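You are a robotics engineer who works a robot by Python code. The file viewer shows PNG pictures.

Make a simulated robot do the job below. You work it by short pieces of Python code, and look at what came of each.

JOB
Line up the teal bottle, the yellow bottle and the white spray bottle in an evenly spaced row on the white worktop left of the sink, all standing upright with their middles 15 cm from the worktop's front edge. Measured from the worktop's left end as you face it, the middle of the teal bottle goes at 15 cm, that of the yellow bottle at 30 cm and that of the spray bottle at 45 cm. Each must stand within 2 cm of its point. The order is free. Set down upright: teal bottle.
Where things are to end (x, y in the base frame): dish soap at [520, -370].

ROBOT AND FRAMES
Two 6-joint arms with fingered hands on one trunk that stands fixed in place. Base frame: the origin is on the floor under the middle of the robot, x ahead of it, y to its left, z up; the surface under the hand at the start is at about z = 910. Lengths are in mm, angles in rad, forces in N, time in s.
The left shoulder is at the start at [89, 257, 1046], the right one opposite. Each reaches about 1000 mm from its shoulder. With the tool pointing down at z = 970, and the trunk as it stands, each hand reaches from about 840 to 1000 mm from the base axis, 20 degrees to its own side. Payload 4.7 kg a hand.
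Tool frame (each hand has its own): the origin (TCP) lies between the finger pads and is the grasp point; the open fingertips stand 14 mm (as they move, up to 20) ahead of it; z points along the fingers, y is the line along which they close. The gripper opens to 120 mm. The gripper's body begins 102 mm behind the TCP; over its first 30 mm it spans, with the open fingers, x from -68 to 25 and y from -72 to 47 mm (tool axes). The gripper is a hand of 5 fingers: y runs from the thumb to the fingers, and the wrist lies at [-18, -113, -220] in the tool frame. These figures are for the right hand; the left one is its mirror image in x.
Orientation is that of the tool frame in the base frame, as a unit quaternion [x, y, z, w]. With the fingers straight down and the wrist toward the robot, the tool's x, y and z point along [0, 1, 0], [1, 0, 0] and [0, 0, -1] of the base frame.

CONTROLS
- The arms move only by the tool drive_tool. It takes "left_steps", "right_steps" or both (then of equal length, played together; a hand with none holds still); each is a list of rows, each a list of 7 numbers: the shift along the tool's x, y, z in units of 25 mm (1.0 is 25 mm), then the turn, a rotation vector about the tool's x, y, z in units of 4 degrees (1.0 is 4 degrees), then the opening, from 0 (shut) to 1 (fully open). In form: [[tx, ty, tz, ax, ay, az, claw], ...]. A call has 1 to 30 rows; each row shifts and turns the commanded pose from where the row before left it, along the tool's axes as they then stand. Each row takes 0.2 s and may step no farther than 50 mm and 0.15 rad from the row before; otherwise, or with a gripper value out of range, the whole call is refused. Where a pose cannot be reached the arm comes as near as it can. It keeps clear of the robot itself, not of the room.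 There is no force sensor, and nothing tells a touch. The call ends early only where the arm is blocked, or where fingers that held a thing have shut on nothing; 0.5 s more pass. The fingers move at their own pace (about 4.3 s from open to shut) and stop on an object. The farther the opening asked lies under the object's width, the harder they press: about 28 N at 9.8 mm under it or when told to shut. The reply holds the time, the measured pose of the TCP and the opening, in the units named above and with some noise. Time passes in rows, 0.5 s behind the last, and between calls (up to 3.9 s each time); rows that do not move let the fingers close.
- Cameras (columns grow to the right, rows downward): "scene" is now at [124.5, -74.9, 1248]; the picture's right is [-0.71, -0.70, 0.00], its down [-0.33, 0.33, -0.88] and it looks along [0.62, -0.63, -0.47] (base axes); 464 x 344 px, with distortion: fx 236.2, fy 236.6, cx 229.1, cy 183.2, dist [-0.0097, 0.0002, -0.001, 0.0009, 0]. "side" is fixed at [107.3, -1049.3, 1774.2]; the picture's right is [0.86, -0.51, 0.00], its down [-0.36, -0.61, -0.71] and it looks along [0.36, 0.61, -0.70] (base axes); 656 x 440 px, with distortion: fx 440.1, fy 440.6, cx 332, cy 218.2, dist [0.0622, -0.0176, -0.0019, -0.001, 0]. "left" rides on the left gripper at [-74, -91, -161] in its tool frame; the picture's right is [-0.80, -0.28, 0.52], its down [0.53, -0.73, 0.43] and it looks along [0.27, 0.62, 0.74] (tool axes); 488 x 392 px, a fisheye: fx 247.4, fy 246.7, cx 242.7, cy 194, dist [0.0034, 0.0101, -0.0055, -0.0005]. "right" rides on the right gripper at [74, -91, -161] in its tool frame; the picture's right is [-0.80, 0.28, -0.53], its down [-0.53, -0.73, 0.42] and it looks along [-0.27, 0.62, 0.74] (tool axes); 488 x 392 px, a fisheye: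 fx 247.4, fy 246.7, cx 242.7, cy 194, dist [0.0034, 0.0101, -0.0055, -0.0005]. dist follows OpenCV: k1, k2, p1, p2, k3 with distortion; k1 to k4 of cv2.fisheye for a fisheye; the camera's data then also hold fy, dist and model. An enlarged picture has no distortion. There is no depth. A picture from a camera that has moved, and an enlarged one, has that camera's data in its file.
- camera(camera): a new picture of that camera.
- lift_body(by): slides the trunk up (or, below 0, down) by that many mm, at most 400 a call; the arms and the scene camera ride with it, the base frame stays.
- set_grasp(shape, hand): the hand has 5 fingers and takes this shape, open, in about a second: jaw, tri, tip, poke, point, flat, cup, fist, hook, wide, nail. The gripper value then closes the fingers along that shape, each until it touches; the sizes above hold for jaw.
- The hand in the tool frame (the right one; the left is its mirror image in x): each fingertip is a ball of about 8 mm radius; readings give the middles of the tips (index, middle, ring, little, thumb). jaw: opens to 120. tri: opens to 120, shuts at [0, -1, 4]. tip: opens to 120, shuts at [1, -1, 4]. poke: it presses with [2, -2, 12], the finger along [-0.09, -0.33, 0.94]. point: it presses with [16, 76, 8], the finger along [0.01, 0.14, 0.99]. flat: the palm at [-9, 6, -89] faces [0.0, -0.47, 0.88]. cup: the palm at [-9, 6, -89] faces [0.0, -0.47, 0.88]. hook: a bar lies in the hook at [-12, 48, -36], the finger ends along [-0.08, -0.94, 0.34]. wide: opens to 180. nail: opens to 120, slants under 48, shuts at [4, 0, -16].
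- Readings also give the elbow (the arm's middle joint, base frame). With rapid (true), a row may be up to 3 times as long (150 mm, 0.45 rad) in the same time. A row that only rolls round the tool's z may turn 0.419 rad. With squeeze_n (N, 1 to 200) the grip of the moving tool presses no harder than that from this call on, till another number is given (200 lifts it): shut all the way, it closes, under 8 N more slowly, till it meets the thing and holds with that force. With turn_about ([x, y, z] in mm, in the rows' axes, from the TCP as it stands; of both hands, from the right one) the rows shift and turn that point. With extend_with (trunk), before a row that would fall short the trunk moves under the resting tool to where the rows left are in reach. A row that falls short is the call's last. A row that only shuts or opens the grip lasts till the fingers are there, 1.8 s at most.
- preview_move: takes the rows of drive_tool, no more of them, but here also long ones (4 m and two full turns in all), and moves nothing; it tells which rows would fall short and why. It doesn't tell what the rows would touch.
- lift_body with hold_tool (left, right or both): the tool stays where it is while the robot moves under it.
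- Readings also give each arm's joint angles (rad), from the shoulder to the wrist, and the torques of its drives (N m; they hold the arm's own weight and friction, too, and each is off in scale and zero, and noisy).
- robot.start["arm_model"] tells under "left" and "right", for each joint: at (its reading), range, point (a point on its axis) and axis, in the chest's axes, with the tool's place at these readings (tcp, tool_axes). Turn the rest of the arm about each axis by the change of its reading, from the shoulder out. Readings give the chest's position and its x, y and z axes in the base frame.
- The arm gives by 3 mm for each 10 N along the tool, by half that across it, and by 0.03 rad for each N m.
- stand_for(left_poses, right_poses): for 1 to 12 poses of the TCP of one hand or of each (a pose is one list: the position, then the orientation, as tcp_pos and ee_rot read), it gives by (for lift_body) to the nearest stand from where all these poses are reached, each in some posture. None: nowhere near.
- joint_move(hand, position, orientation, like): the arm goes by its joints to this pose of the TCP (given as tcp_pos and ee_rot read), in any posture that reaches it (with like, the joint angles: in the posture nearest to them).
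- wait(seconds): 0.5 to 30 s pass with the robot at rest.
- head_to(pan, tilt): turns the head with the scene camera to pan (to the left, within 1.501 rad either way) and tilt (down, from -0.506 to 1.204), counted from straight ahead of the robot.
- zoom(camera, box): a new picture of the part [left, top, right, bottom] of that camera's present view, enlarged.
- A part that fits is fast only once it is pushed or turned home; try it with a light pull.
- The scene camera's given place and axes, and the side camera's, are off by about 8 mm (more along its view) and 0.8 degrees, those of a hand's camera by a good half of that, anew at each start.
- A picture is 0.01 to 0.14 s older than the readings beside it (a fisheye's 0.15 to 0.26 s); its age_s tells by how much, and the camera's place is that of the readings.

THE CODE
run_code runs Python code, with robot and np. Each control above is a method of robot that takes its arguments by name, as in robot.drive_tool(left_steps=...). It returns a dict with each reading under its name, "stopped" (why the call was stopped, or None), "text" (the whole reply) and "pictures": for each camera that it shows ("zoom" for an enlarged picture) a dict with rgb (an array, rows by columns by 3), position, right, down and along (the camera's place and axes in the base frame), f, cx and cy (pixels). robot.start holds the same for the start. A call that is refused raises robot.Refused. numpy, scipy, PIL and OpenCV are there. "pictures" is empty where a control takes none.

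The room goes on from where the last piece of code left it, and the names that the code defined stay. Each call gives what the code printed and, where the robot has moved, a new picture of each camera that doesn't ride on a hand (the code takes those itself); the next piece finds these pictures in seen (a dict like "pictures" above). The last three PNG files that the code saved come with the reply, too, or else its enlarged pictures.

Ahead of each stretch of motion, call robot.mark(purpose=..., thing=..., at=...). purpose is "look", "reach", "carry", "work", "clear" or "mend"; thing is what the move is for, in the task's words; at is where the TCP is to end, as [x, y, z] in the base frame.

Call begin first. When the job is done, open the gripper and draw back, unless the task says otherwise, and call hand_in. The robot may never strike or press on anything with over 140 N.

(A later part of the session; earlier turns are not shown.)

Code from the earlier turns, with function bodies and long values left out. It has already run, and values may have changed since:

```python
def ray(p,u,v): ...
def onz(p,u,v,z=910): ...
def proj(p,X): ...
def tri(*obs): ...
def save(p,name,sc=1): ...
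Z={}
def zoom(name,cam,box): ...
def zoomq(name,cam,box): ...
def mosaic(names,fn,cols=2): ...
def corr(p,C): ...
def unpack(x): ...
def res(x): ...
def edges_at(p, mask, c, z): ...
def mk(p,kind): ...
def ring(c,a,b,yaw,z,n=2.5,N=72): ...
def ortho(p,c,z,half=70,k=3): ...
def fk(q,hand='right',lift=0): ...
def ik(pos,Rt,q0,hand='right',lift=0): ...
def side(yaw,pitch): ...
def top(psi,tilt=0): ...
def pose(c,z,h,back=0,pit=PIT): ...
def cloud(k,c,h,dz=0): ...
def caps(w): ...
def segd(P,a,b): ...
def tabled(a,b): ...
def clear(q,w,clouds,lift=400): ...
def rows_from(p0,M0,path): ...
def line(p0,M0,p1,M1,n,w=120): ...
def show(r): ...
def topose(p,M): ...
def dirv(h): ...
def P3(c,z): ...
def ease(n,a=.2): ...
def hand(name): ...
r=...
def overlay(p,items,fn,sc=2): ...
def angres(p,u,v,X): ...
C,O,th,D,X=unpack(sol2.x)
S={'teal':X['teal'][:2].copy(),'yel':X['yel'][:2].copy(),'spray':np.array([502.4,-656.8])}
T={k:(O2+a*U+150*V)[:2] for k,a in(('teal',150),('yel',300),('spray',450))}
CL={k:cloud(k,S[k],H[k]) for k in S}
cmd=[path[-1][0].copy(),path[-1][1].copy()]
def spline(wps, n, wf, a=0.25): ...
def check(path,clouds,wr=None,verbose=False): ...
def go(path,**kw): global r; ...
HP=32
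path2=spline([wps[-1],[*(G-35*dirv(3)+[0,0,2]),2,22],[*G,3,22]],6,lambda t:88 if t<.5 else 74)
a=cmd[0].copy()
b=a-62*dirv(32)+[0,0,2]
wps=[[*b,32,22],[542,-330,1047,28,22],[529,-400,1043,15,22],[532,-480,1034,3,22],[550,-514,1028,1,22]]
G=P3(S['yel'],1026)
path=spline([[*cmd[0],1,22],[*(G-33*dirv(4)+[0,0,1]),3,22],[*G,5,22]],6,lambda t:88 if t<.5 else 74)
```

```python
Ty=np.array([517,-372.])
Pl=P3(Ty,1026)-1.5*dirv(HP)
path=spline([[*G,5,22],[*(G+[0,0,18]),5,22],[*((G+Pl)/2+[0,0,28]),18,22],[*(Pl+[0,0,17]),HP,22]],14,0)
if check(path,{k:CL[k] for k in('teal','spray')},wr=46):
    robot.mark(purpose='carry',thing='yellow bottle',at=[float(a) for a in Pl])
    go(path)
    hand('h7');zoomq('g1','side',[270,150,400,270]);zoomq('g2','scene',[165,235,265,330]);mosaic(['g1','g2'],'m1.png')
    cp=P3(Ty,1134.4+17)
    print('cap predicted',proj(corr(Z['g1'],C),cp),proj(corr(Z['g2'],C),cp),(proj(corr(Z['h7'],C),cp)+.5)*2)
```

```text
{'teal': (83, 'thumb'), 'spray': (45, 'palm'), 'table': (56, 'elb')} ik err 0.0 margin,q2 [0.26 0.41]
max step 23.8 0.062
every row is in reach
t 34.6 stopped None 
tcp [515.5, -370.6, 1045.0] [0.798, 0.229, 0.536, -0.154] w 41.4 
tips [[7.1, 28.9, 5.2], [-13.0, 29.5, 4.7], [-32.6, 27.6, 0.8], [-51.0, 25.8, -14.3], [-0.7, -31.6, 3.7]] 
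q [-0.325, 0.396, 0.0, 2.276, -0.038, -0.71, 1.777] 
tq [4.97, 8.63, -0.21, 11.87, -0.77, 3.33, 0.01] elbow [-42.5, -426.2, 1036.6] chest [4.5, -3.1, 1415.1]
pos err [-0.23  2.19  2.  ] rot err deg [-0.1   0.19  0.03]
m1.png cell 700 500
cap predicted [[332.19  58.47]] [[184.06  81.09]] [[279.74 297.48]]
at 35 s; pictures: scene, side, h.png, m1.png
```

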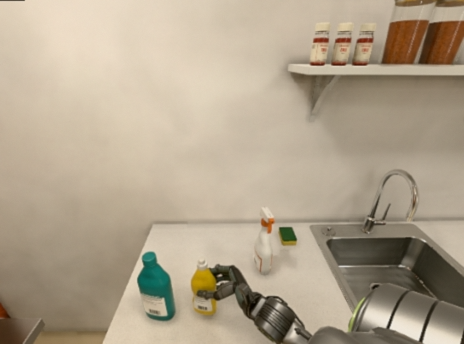

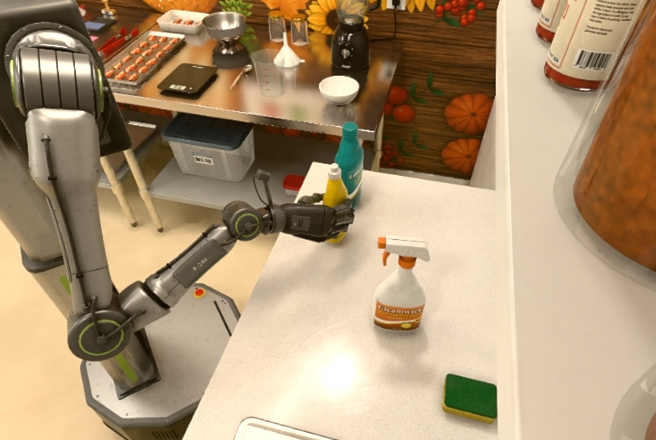

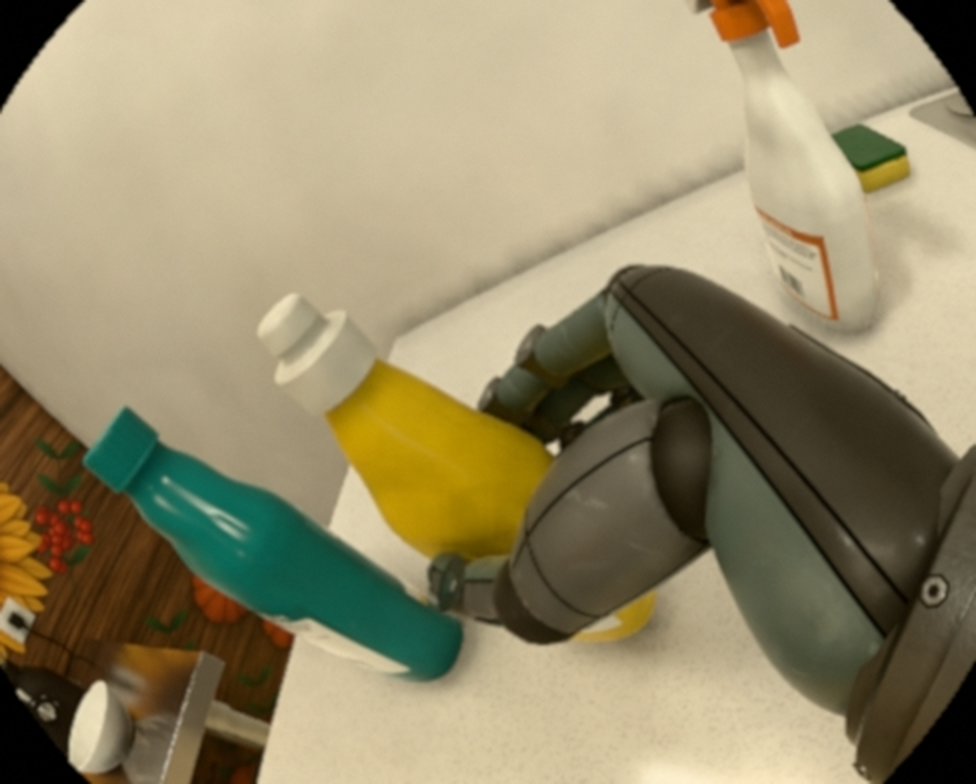

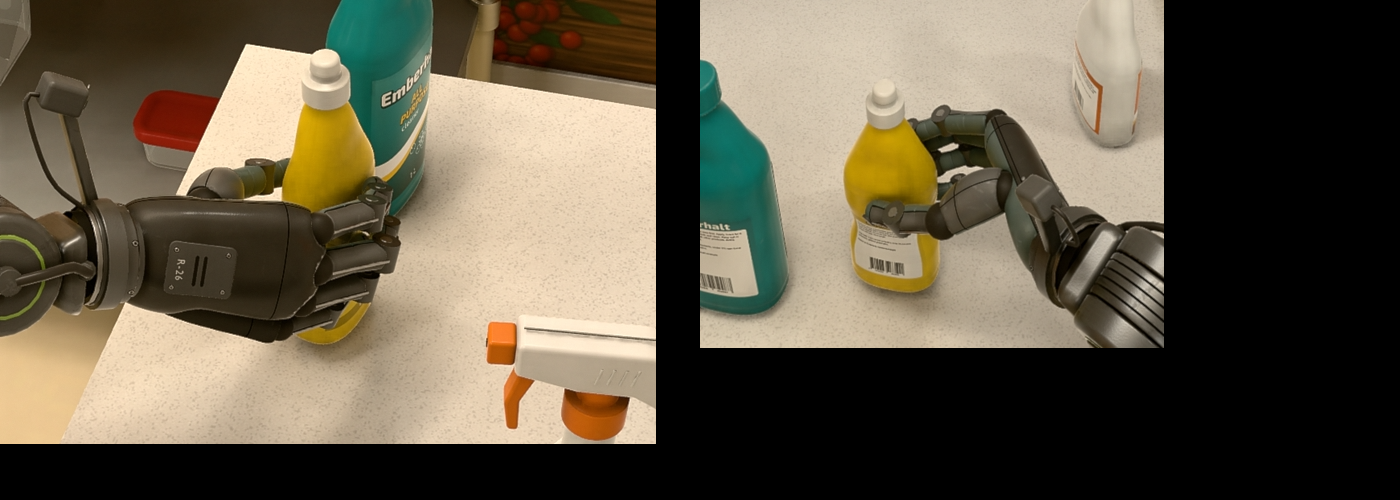

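```python
print(tri((corr(Z['g1'],C),325,58),(corr(Z['g2'],C),182.5,87),(corr(Z['h7'],C),280/2-.5,313/2-.5)),Ty)
Pl2=Pl+[1,-2,0]
M=side(HP,22)
go([(Pl2+(cmd[0]-Pl2)*f,M,0) for f in(.72,.42,.18,.06,0)])
hand('h8');zoomq('g1','side',[270,150,400,270]);zoomq('g2','scene',[165,235,265,330]);mosaic(['g1','g2'],'m1.png')
CL['yel']=cloud('yel',Ty,33)
Gs=P3(S['spray'],1010)
a=cmd[0].copy();b=a-52*dirv(32)+[0,0,2]
pre=Gs-78*dirv(-37)+[0,0,8]
wps=[[*b,32,22],[450,-425,1028,26,22],[425,-500,1026,0,22],[425,-575,1021,-25,22],[*pre,-35,22]]
pathS=spline(wps,15,94)
check(spline([[*a,32,22],[*b,32,22]],5,80)+pathS,CL,verbose=True)
```

```text
(array([ 514.55, -368.21, 1149.18]), [0.9, 0.3, 1.0]) [ 517. -372.]
t 36.1 stopped None 
tcp [514.8, -374.0, 1028.2] [0.797, 0.229, 0.536, -0.155] w 40.1 
tips [[7.1, 28.9, 5.2], [-13.0, 29.5, 4.7], [-32.6, 27.6, 0.8], [-51.0, 25.8, -14.3], [0.6, -32.3, 2.8]] 
q [-0.335, 0.384, 0.0, 2.231, -0.04, -0.653, 1.768] 
tq [4.78, 8.31, -0.17, 12.44, -0.78, 3.22, 0.13] elbow [-48.9, -422.3, 1030.0] chest [4.6, -3.2, 1415.1]
pos err [-1.93  0.79  2.2 ] rot err deg [0.01 0.16 0.12]
m1.png cell 700 500
[ 512. -378. 1026.] [-0.34  0.4   0.    2.21 -0.04 -0.63  1.8 ] {'teal': (90, 'thumb'), 'yel': (10, 'thumb'), 'spray': (140, 'palm'), 'table': (67, 'finger')}
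[ 500. -385. 1027.] [-0.37  0.43  0.    2.22 -0.05 -0.61  1.83] {'teal': (104, 'thumb'), 'yel': (12, 'thumb'), 'spray': (136, 'finger'), 'table': (67, 'finger')}
[ 489. -392. 1027.] [-0.4   0.46  0.    2.23 -0.06 -0.59  1.87] {'teal': (117, 'thumb'), 'yel': (14, 'thumb'), 'spray': (130, 'finger'), 'table': (68, 'finger')}
[ 477. -399. 1028.] [-0.43  0.49  0.    2.24 -0.08 -0.57  1.92] {'teal': (131, 'thumb'), 'yel': (20, 'thumb'), 'spray': (124, 'finger'), 'table': (68, 'finger')}
[ 473. -402. 1028.] [-0.44  0.51  0.    2.24 -0.09 -0.56  1.94] {'teal': (137, 'thumb'), 'yel': (22, 'thumb'), 'spray': (122, 'finger'), 'table': (68, 'finger')}
[ 470. -405. 1028.] [-0.45  0.51  0.    2.25 -0.11 -0.57  1.95] {'teal': (140, 'thumb'), 'yel': (29, 'thumb'), 'spray': (114, 'finger'), 'table': (68, 'finger')}
[ 462. -411. 1028.] [-0.47  0.51  0.    2.26 -0.16 -0.57  2.01] {'teal': (148, 'thumb'), 'yel': (33, 'thumb'), 'spray': (111, 'finger'), 'table': (68, 'finger')}
[ 452. -422. 1028.] [-0.5   0.51  0.    2.27 -0.24 -0.59  2.09] {'teal': (160, 'thumb'), 'yel': (38, 'thumb'), 'spray': (108, 'finger'), 'table': (68, 'finger')}
[ 443. -438. 1028.] [-0.52  0.49  0.    2.28 -0.34 -0.65  2.18] {'teal': (171, 'thumb'), 'yel': (42, 'thumb'), 'spray': (101, 'finger'), 'table': (68, 'finger')}
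[ 435. -456. 1028.] [-0.52  0.46  0.    2.3  -0.45 -0.73  2.27] {'teal': (182, 'thumb'), 'yel': (47, 'thumb'), 'spray': (91, 'finger'), 'table': (68, 'finger')}
[ 429. -475. 1027.] [-0.52  0.43  0.    2.3  -0.53 -0.82  2.33] {'teal': (192, 'thumb'), 'yel': (53, 'thumb'), 'spray': (84, 'finger'), 'table': (67, 'finger')}
[ 425. -493. 1026.] [-0.5   0.4   0.    2.3  -0.61 -0.91  2.37] {'teal': (201, 'thumb'), 'yel': (60, 'thumb'), 'spray': (70, 'finger'), 'table': (67, 'finger')}
[ 425. -512. 1025.] [-0.46  0.37  0.    2.29 -0.67 -1.02  2.41] {'teal': (210, 'thumb'), 'yel': (68, 'thumb'), 'spray': (57, 'finger'), 'table': (66, 'finger')}
[ 425. -531. 1024.] [-0.42  0.36  0.    2.27 -0.72 -1.12  2.45] {'teal': (221, 'thumb'), 'yel': (79, 'thumb'), 'spray': (47, 'finger'), 'table': (65, 'finger')}
[ 425. -550. 1023.] [-0.38  0.35  0.    2.24 -0.76 -1.22  2.48] {'teal': (233, 'thumb'), 'yel': (95, 'thumb'), 'spray': (42, 'finger'), 'table': (63, 'finger')}
[ 425. -569. 1021.] [-0.33  0.36  0.    2.21 -0.8  -1.33  2.52] {'teal': (248, 'thumb'), 'yel': (110, 'thumb'), 'spray': (40, 'finger'), 'table': (62, 'finger')}
[ 427. -587. 1020.] [-0.28  0.37  0.    2.16 -0.82 -1.42  2.55] {'teal': (245, 'fore'), 'yel': (115, 'thumb'), 'spray': (40, 'finger'), 'table': (61, 'finger')}
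[ 434. -600. 1019.] [-0.24  0.38  0.    2.12 -0.83 -1.48  2.57] {'teal': (229, 'fore'), 'yel': (115, 'wrist'), 'spray': (37, 'finger'), 'table': (59, 'finger')}
[ 439. -607. 1018.] [-0.21  0.39  0.    2.09 -0.83 -1.52  2.59] {'teal': (218, 'fore'), 'yel': (105, 'fore'), 'spray': (36, 'finger'), 'table': (59, 'finger')}
[ 440. -610. 1018.] [-0.2   0.39  0.    2.09 -0.83 -1.53  2.59] {'teal': (215, 'fore'), 'yel': (101, 'fore'), 'spray': (35, 'finger'), 'table': (58, 'finger')}
{'teal': (90, 'thumb'), 'yel': (10, 'thumb'), 'spray': (35, 'finger'), 'table': (58, 'finger')} ik err 0.0 margin,q2 [0.21 0.35]
max step 19.7 0.116
every row is in reach
at 36 s; pictures: scene, side, h.png, m1.png
```

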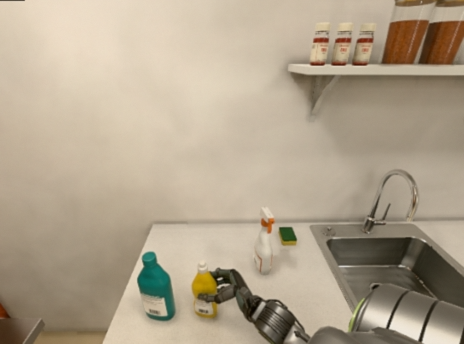

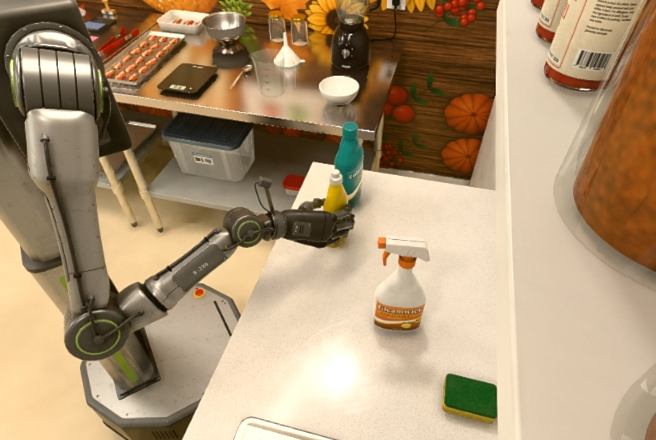

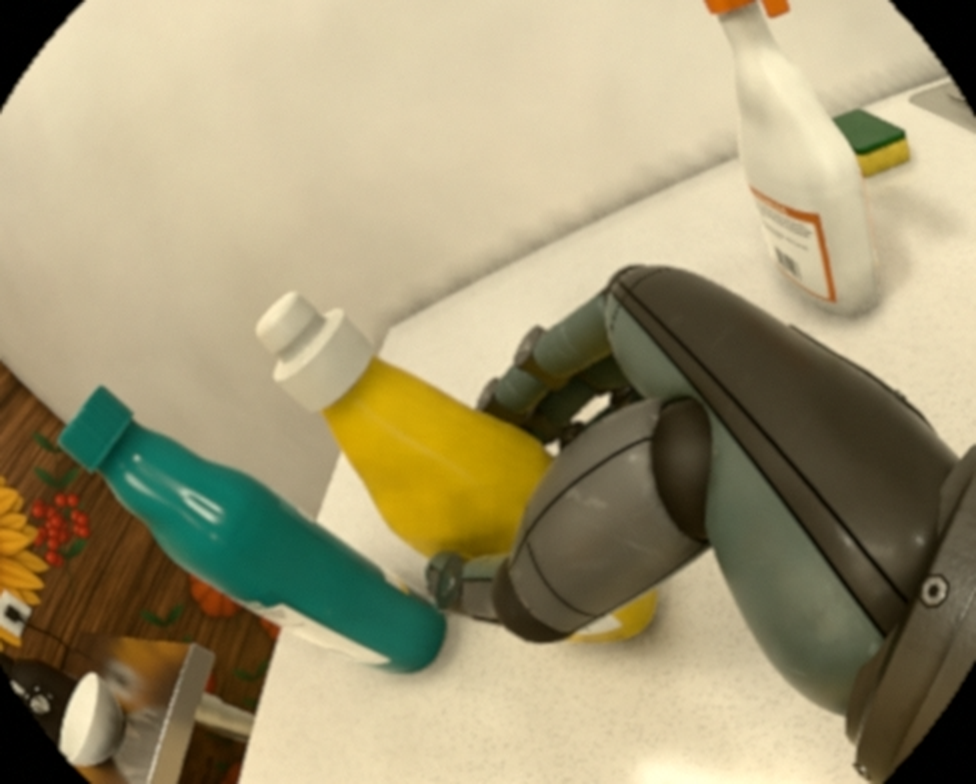

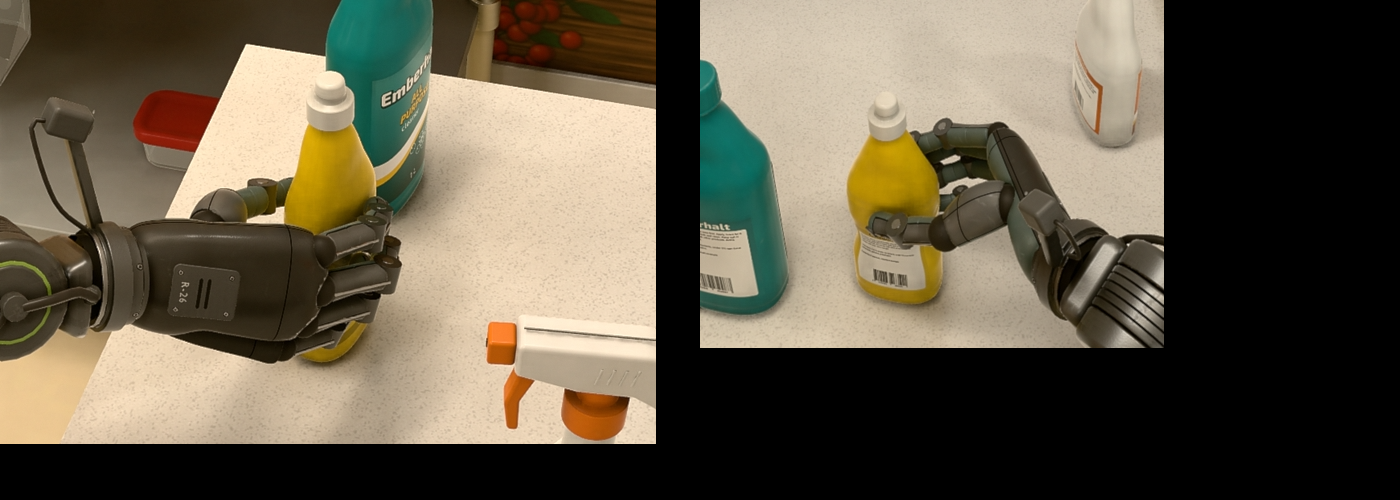

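```python
cp,e=tri((corr(Z['g1'],C),330,80),(corr(Z['g2'],C),185,100),(corr(Z['h8'],C),278/2-.5,311/2-.5));print(cp,e)
if cp[2]<1135.5:
    robot.mark(purpose='clear',thing='yellow bottle',at=[float(x) for x in b])
    go([(a,cmd[1],80)]+spline([[*a,32,22],[*b,32,22]],4,94))
    if r['stopped'] is None:
        robot.mark(purpose='reach',thing='white spray bottle',at=[float(x) for x in Gs])
        go(pathS)
    hand('h9');overlay(Z['h9'],[CL['spray']],'m2.png');zoomq('g1','side',[270,155,460,345]);zoomq('g2','scene',[175,200,315,325]);mosaic(['g1','g2'],'m1.png')
```

```text
[ 516.33 -370.82 1132.64] [1.2, 0.1, 1.0]
t 38.8 stopped None 
tcp [470.5, -400.6, 1029.0] [0.798, 0.23, 0.536, -0.154] w 95.8 
tips [[6.6, 54.4, 5.4], [-13.2, 55.1, 5.4], [-32.9, 55.4, 0.6], [-50.2, 53.2, -16.1], [-1.6, -57.6, 4.4]] 
q [-0.452, 0.496, 0.0, 2.265, -0.086, -0.578, 1.918] 
tq [-0.25, 9.7, 0.27, 9.74, -0.82, 1.95, -0.1] elbow [-93.5, -459.7, 1068.8] chest [3.6, -3.4, 1414.3]
pos err [-2.13  1.75  1.  ] rot err deg [-0.16  0.18  0.13]
t 42.3 stopped None 
tcp [437.9, -607.7, 1020.0] [0.791, -0.25, 0.533, 0.166] w 95.9 
tips [[6.6, 54.4, 5.4], [-13.1, 56.2, 6.3], [-32.9, 55.4, 0.6], [-48.9, 53.0, -16.1], [0.1, -57.7, 4.4]] 
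q [-0.211, 0.382, 0.0, 2.112, -0.841, -1.534, 2.58] 
tq [5.43, 9.87, -0.24, 8.24, -1.9, 0.69, -0.22] elbow [5.4, -425.6, 1018.8] chest [4.8, -3.1, 1414.0]
pos err [-2.21  2.16  2.  ] rot err deg [ 0.25 -0.03  0.07]
m1.png cell 700 500
at 42 s; pictures: scene, side, h.png, m2.png, m1.png
```

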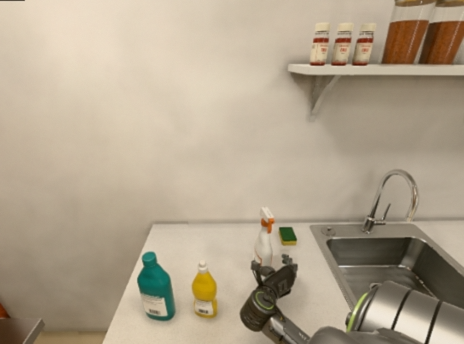

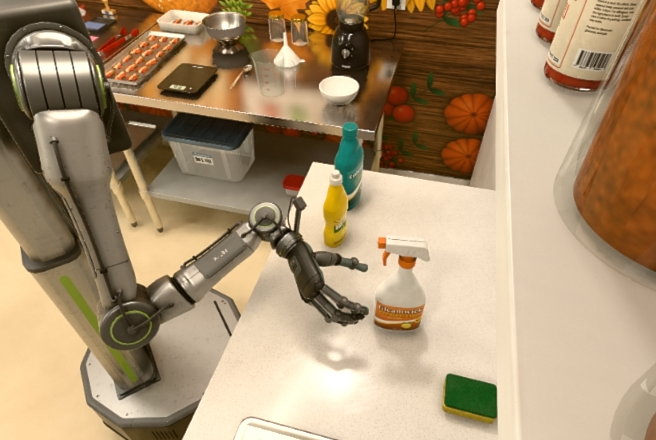

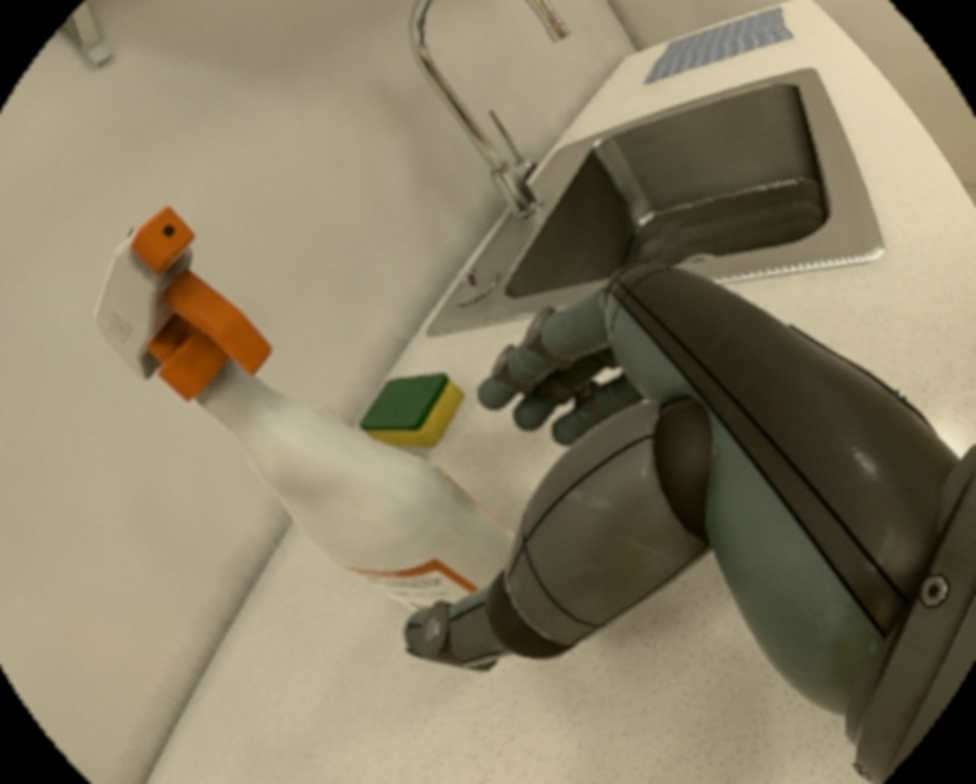

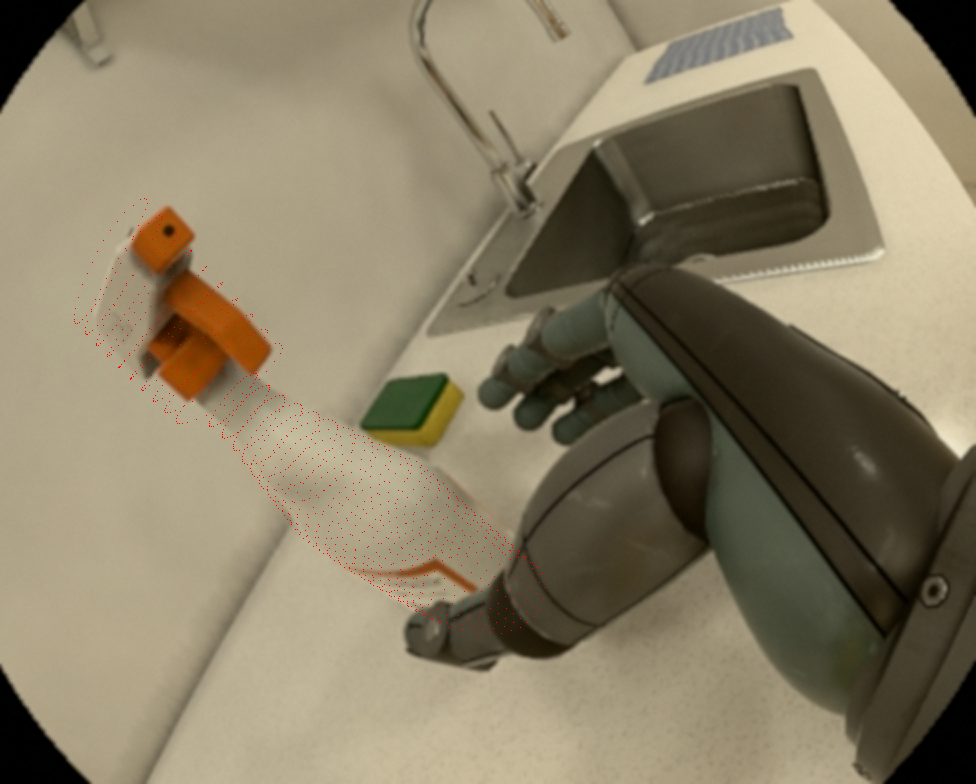

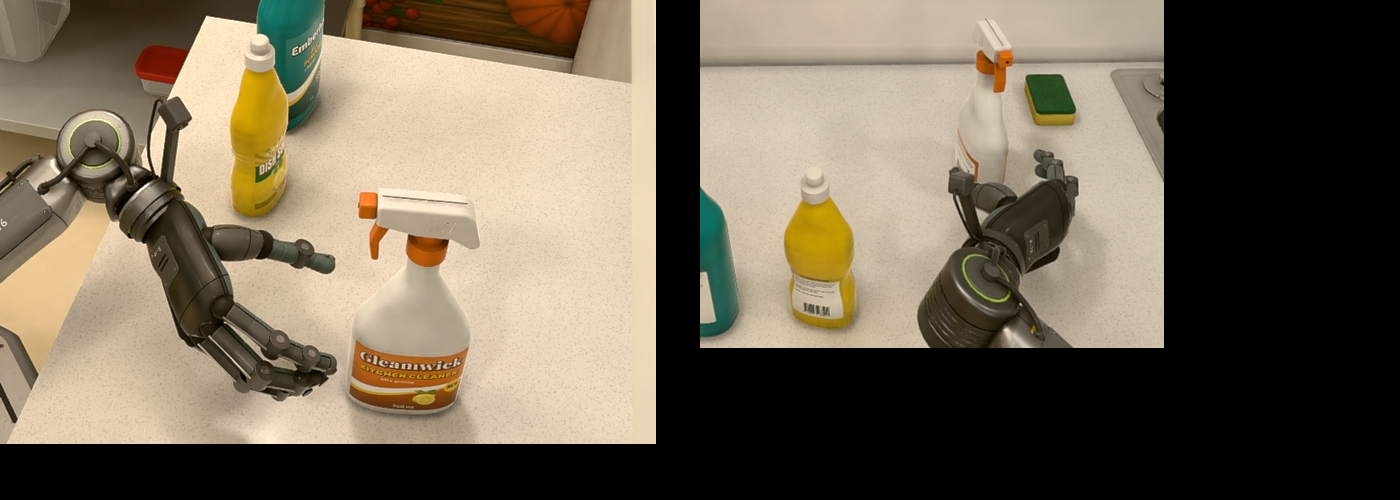

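```python
print('yellow',tri((corr(Z['g1'],C),260,40),(corr(Z['g2'],C),113.5,174)))
print('noz',(proj(corr(Z['h9'],C),X['noz'])+.5)*2)
Gs=P3(S['spray'],1008)+[0,-2.5,0]
path=spline([[*cmd[0],-35,22],[*(Gs-38*dirv(-37)+[0,0,3]),-36,22],[*Gs,-36,22]],7,lambda t:94 if t<.6 else 80)
if check(path,CL):
    robot.mark(purpose='reach',thing='white spray bottle',at=[float(a) for a in Gs])
    go(path+[(Gs,path[-1][1],0)],squeeze_n=28)
    hand('h10');zoomq('g1','side',[290,175,460,345]);zoomq('g2','scene',[185,200,315,320]);mosaic(['g1','g2'],'m1.png')
    print('noz predicted',proj(corr(Z['g1'],C),X['noz']),proj(corr(Z['g2'],C),X['noz']),(proj(corr(Z['h10'],C),X['noz'])+.5)*2)
```

```text
yellow (array([ 515.81, -371.3 , 1132.44]), [0.9, 0.9])
noz [[163.81 231.89]]
{'teal': (183, 'fore'), 'yel': (52, 'fore'), 'spray': (6, 'thumb'), 'table': (48, 'finger')} ik err 0.0 margin,q2 [0.33 0.4 ]
max step 15.2 0.008
every row is in reach
t 46.9 stopped None 
tcp [498.6, -656.7, 1009.7] [0.79, -0.256, 0.53, 0.171] w 45.6 
tips [[7.9, 31.1, 4.9], [-13.0, 32.0, 5.3], [-31.6, 32.1, 0.2], [-50.9, 29.3, -13.9], [1.1, -36.0, 3.1]] 
q [-0.079, 0.489, 0.0, 1.908, -0.742, -1.518, 2.656] 
tq [8.06, 13.66, -0.15, 8.45, -2.21, 0.5, -0.09] elbow [66.8, -469.9, 1036.2] chest [5.3, -3.5, 1414.0]
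pos err [-3.8  2.6  1.7] rot err deg [0.24 0.21 0.14]
m1.png cell 700 500
noz predicted [[335.72 177.99]] [[295.64  64.98]] [[257.1   40.83]]
at 47 s; pictures: scene, side, h.png, m1.png
```

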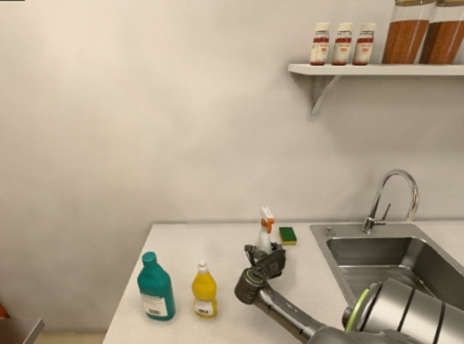

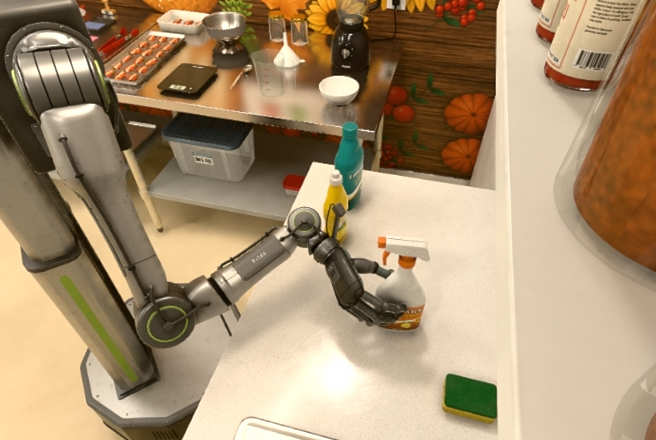

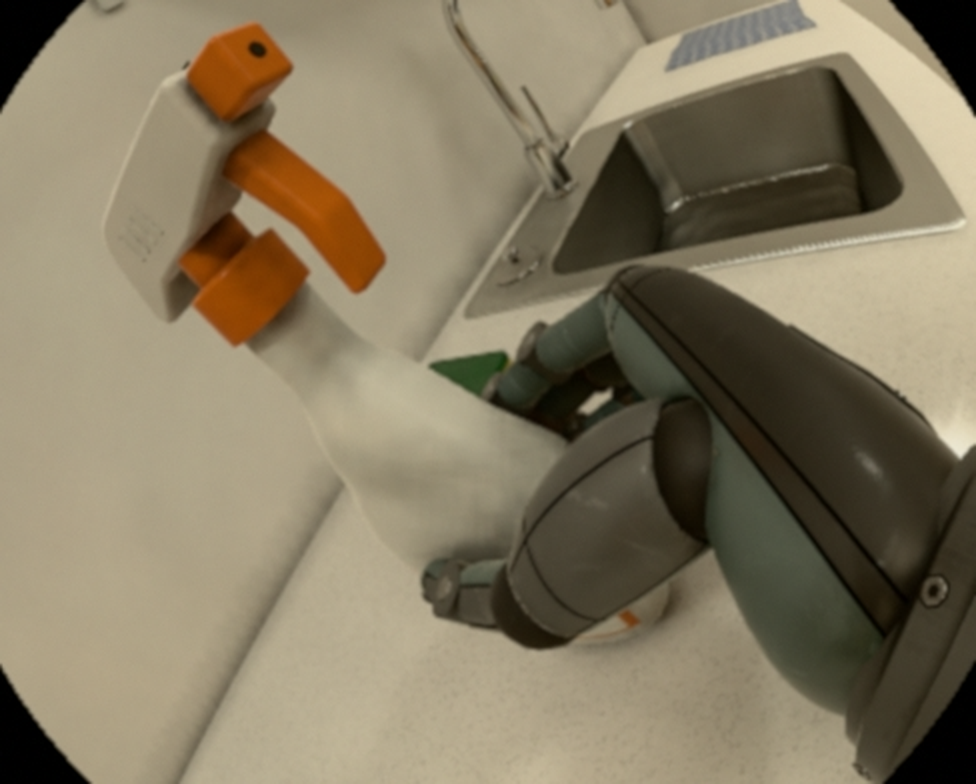

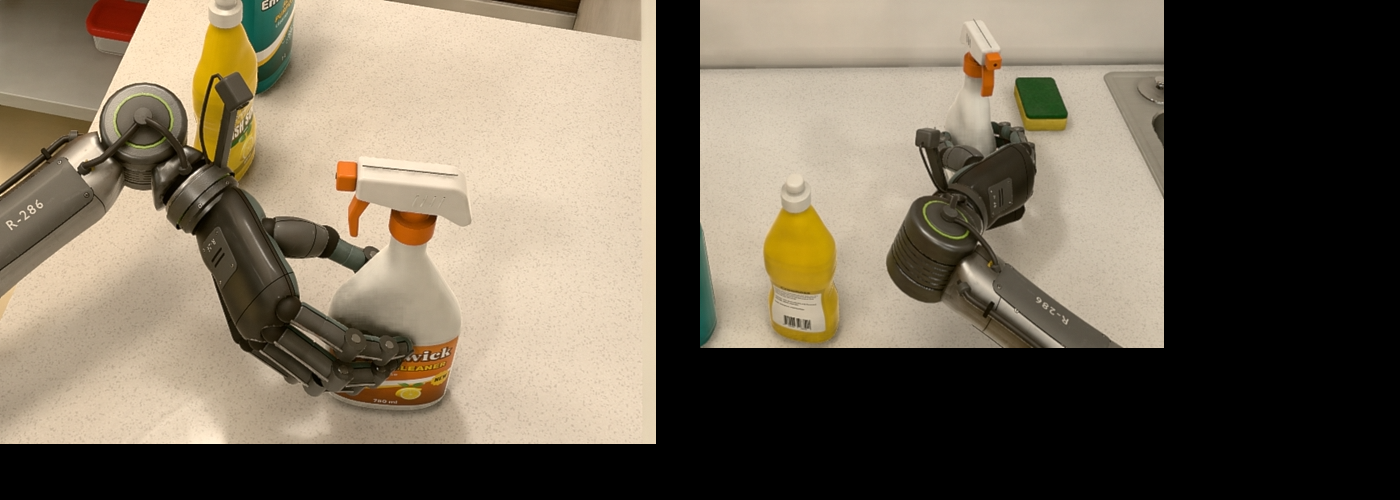

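```python
Pl=P3(T['spray'],1008)+[0.5,-4,0]
path=spline([[*Gs,-36,22],[*(Gs+[0,0,18]),-35,22],[*((Gs+Pl)/2+[-4,-2,28]),2,22],[*(Pl+[0,0,17]),HP,22]],18,0)
ret=spline([[*Pl,32,22],[*(Pl-70*dirv(32)+[0,0,3]),32,22],[*(Pl-135*dirv(32)+[0,-10,30]),32,22]],8,100)
check(path+ret,{k:CL[k] for k in('teal','yel')},wr=52)
if check(path,{k:CL[k] for k in('teal','yel')},wr=52,verbose=True):
    robot.mark(purpose='carry',thing='white spray bottle',at=[float(a) for a in Pl])
    go(path)
    hand('h11');zoomq('g1','side',[240,170,390,310]);zoomq('g2','scene',[185,225,315,335]);mosaic(['g1','g2'],'m1.png')
    overlay(Z['h11'],[cloud('spray',T['spray'],31,17)],'m2.png')
```

```text
{'teal': (183, 'fore'), 'yel': (53, 'fore'), 'table': (48, 'finger')} ik err 48.4 margin,q2 [0.  0.5]
max step 24.6 0.118
right hand would fall short: row 22, 23, 24, 25 (row 22: joint 6 at its end (1 is at the shoulder); short by 23.0 mm and 0.0 rad; another posture of the arm reaches the last pose; with extend_with the robot looks for a place from which the rows are in reach)
[ 502. -659. 1011.] [-0.06  0.5   0.    1.88 -0.74 -1.51  2.67] {'teal': (183, 'fore'), 'yel': (53, 'fore'), 'table': (51, 'finger')}
[ 502. -659. 1020.] [-0.07  0.51  0.    1.9  -0.72 -1.52  2.65] {'teal': (185, 'fore'), 'yel': (58, 'fore'), 'table': (58, 'elb')}
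[ 502. -659. 1027.] [-0.07  0.53  0.    1.92 -0.7  -1.53  2.64] {'teal': (190, 'fore'), 'yel': (64, 'fore'), 'table': (62, 'elb')}
[ 500. -656. 1029.] [-0.09  0.54  0.    1.95 -0.68 -1.5   2.63] {'teal': (199, 'fore'), 'yel': (74, 'fore'), 'table': (65, 'elb')}
[ 495. -647. 1032.] [-0.14  0.56  0.    2.   -0.65 -1.44  2.62] {'teal': (217, 'fore'), 'yel': (93, 'fore'), 'table': (71, 'elb')}
[ 487. -634. 1033.] [-0.21  0.58  0.    2.06 -0.62 -1.35  2.61] {'teal': (241, 'fore'), 'yel': (118, 'fore'), 'table': (74, 'finger')}
[ 478. -618. 1035.] [-0.28  0.6   0.    2.11 -0.58 -1.25  2.6 ] {'teal': (267, 'fore'), 'yel': (141, 'wrist'), 'table': (75, 'finger')}
[ 468. -601. 1036.] [-0.35  0.63  0.    2.15 -0.55 -1.14  2.6 ] {'teal': (276, 'thumb'), 'yel': (141, 'thumb'), 'table': (76, 'finger')}
[ 458. -584. 1036.] [-0.42  0.67  0.    2.18 -0.52 -1.03  2.6 ] {'teal': (268, 'thumb'), 'yel': (138, 'thumb'), 'table': (76, 'finger')}
[ 451. -569. 1036.] [-0.47  0.7   0.    2.19 -0.51 -0.93  2.61] {'teal': (261, 'thumb'), 'yel': (127, 'thumb'), 'table': (76, 'finger')}
[ 443. -555. 1035.] [-0.51  0.72  0.    2.2  -0.5  -0.83  2.62] {'teal': (254, 'thumb'), 'yel': (117, 'thumb'), 'table': (76, 'finger')}
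[ 436. -541. 1034.] [-0.55  0.74  0.    2.2  -0.5  -0.73  2.62] {'teal': (248, 'thumb'), 'yel': (109, 'thumb'), 'table': (75, 'finger')}
[ 429. -526. 1033.] [-0.58  0.76  0.    2.2  -0.5  -0.64  2.62] {'teal': (243, 'thumb'), 'yel': (102, 'thumb'), 'table': (73, 'finger')}
[ 423. -511. 1030.] [-0.61  0.78  0.    2.19 -0.49 -0.54  2.62] {'teal': (239, 'thumb'), 'yel': (97, 'thumb'), 'table': (71, 'finger')}
[ 417. -499. 1028.] [-0.62  0.78  0.    2.18 -0.49 -0.47  2.61] {'teal': (237, 'thumb'), 'yel': (95, 'thumb'), 'table': (69, 'finger')}
[ 413. -490. 1026.] [-0.63  0.79  0.    2.18 -0.49 -0.41  2.59] {'teal': (235, 'thumb'), 'yel': (94, 'thumb'), 'table': (67, 'finger')}
[ 411. -485. 1025.] [-0.64  0.79  0.    2.17 -0.48 -0.38  2.58] {'teal': (234, 'thumb'), 'yel': (93, 'thumb'), 'table': (66, 'finger')}
[ 410. -483. 1025.] [-0.64  0.79  0.    2.17 -0.48 -0.37  2.58] {'teal': (234, 'thumb'), 'yel': (93, 'thumb'), 'table': (65, 'finger')}
{'teal': (183, 'fore'), 'yel': (53, 'fore'), 'table': (51, 'finger')} ik err 0.0 margin,q2 [0.31 0.5 ]
max step 19.8 0.118
every row is in reach
t 51.0 stopped None 
tcp [409.8, -481.6, 1027.3] [0.798, 0.227, 0.537, -0.154] w 45.0 
tips [[6.2, 30.9, 5.0], [-12.8, 31.4, 3.0], [-32.7, 32.3, 0.6], [-50.6, 27.9, -13.4], [-0.4, -35.9, 4.2]] 
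q [-0.651, 0.787, 0.0, 2.196, -0.478, -0.387, 2.567] 
tq [-1.34, 14.11, -0.02, 11.48, -1.09, 1.65, 0.19] elbow [-146.9, -550.5, 1170.7] chest [3.3, -5.6, 1414.5]
pos err [-0.68  1.22  2.3 ] rot err deg [ 0.05  0.14 -0.17]
m1.png cell 700 500
at 51 s; pictures: scene, side, h.png, m1.png, m2.png
```

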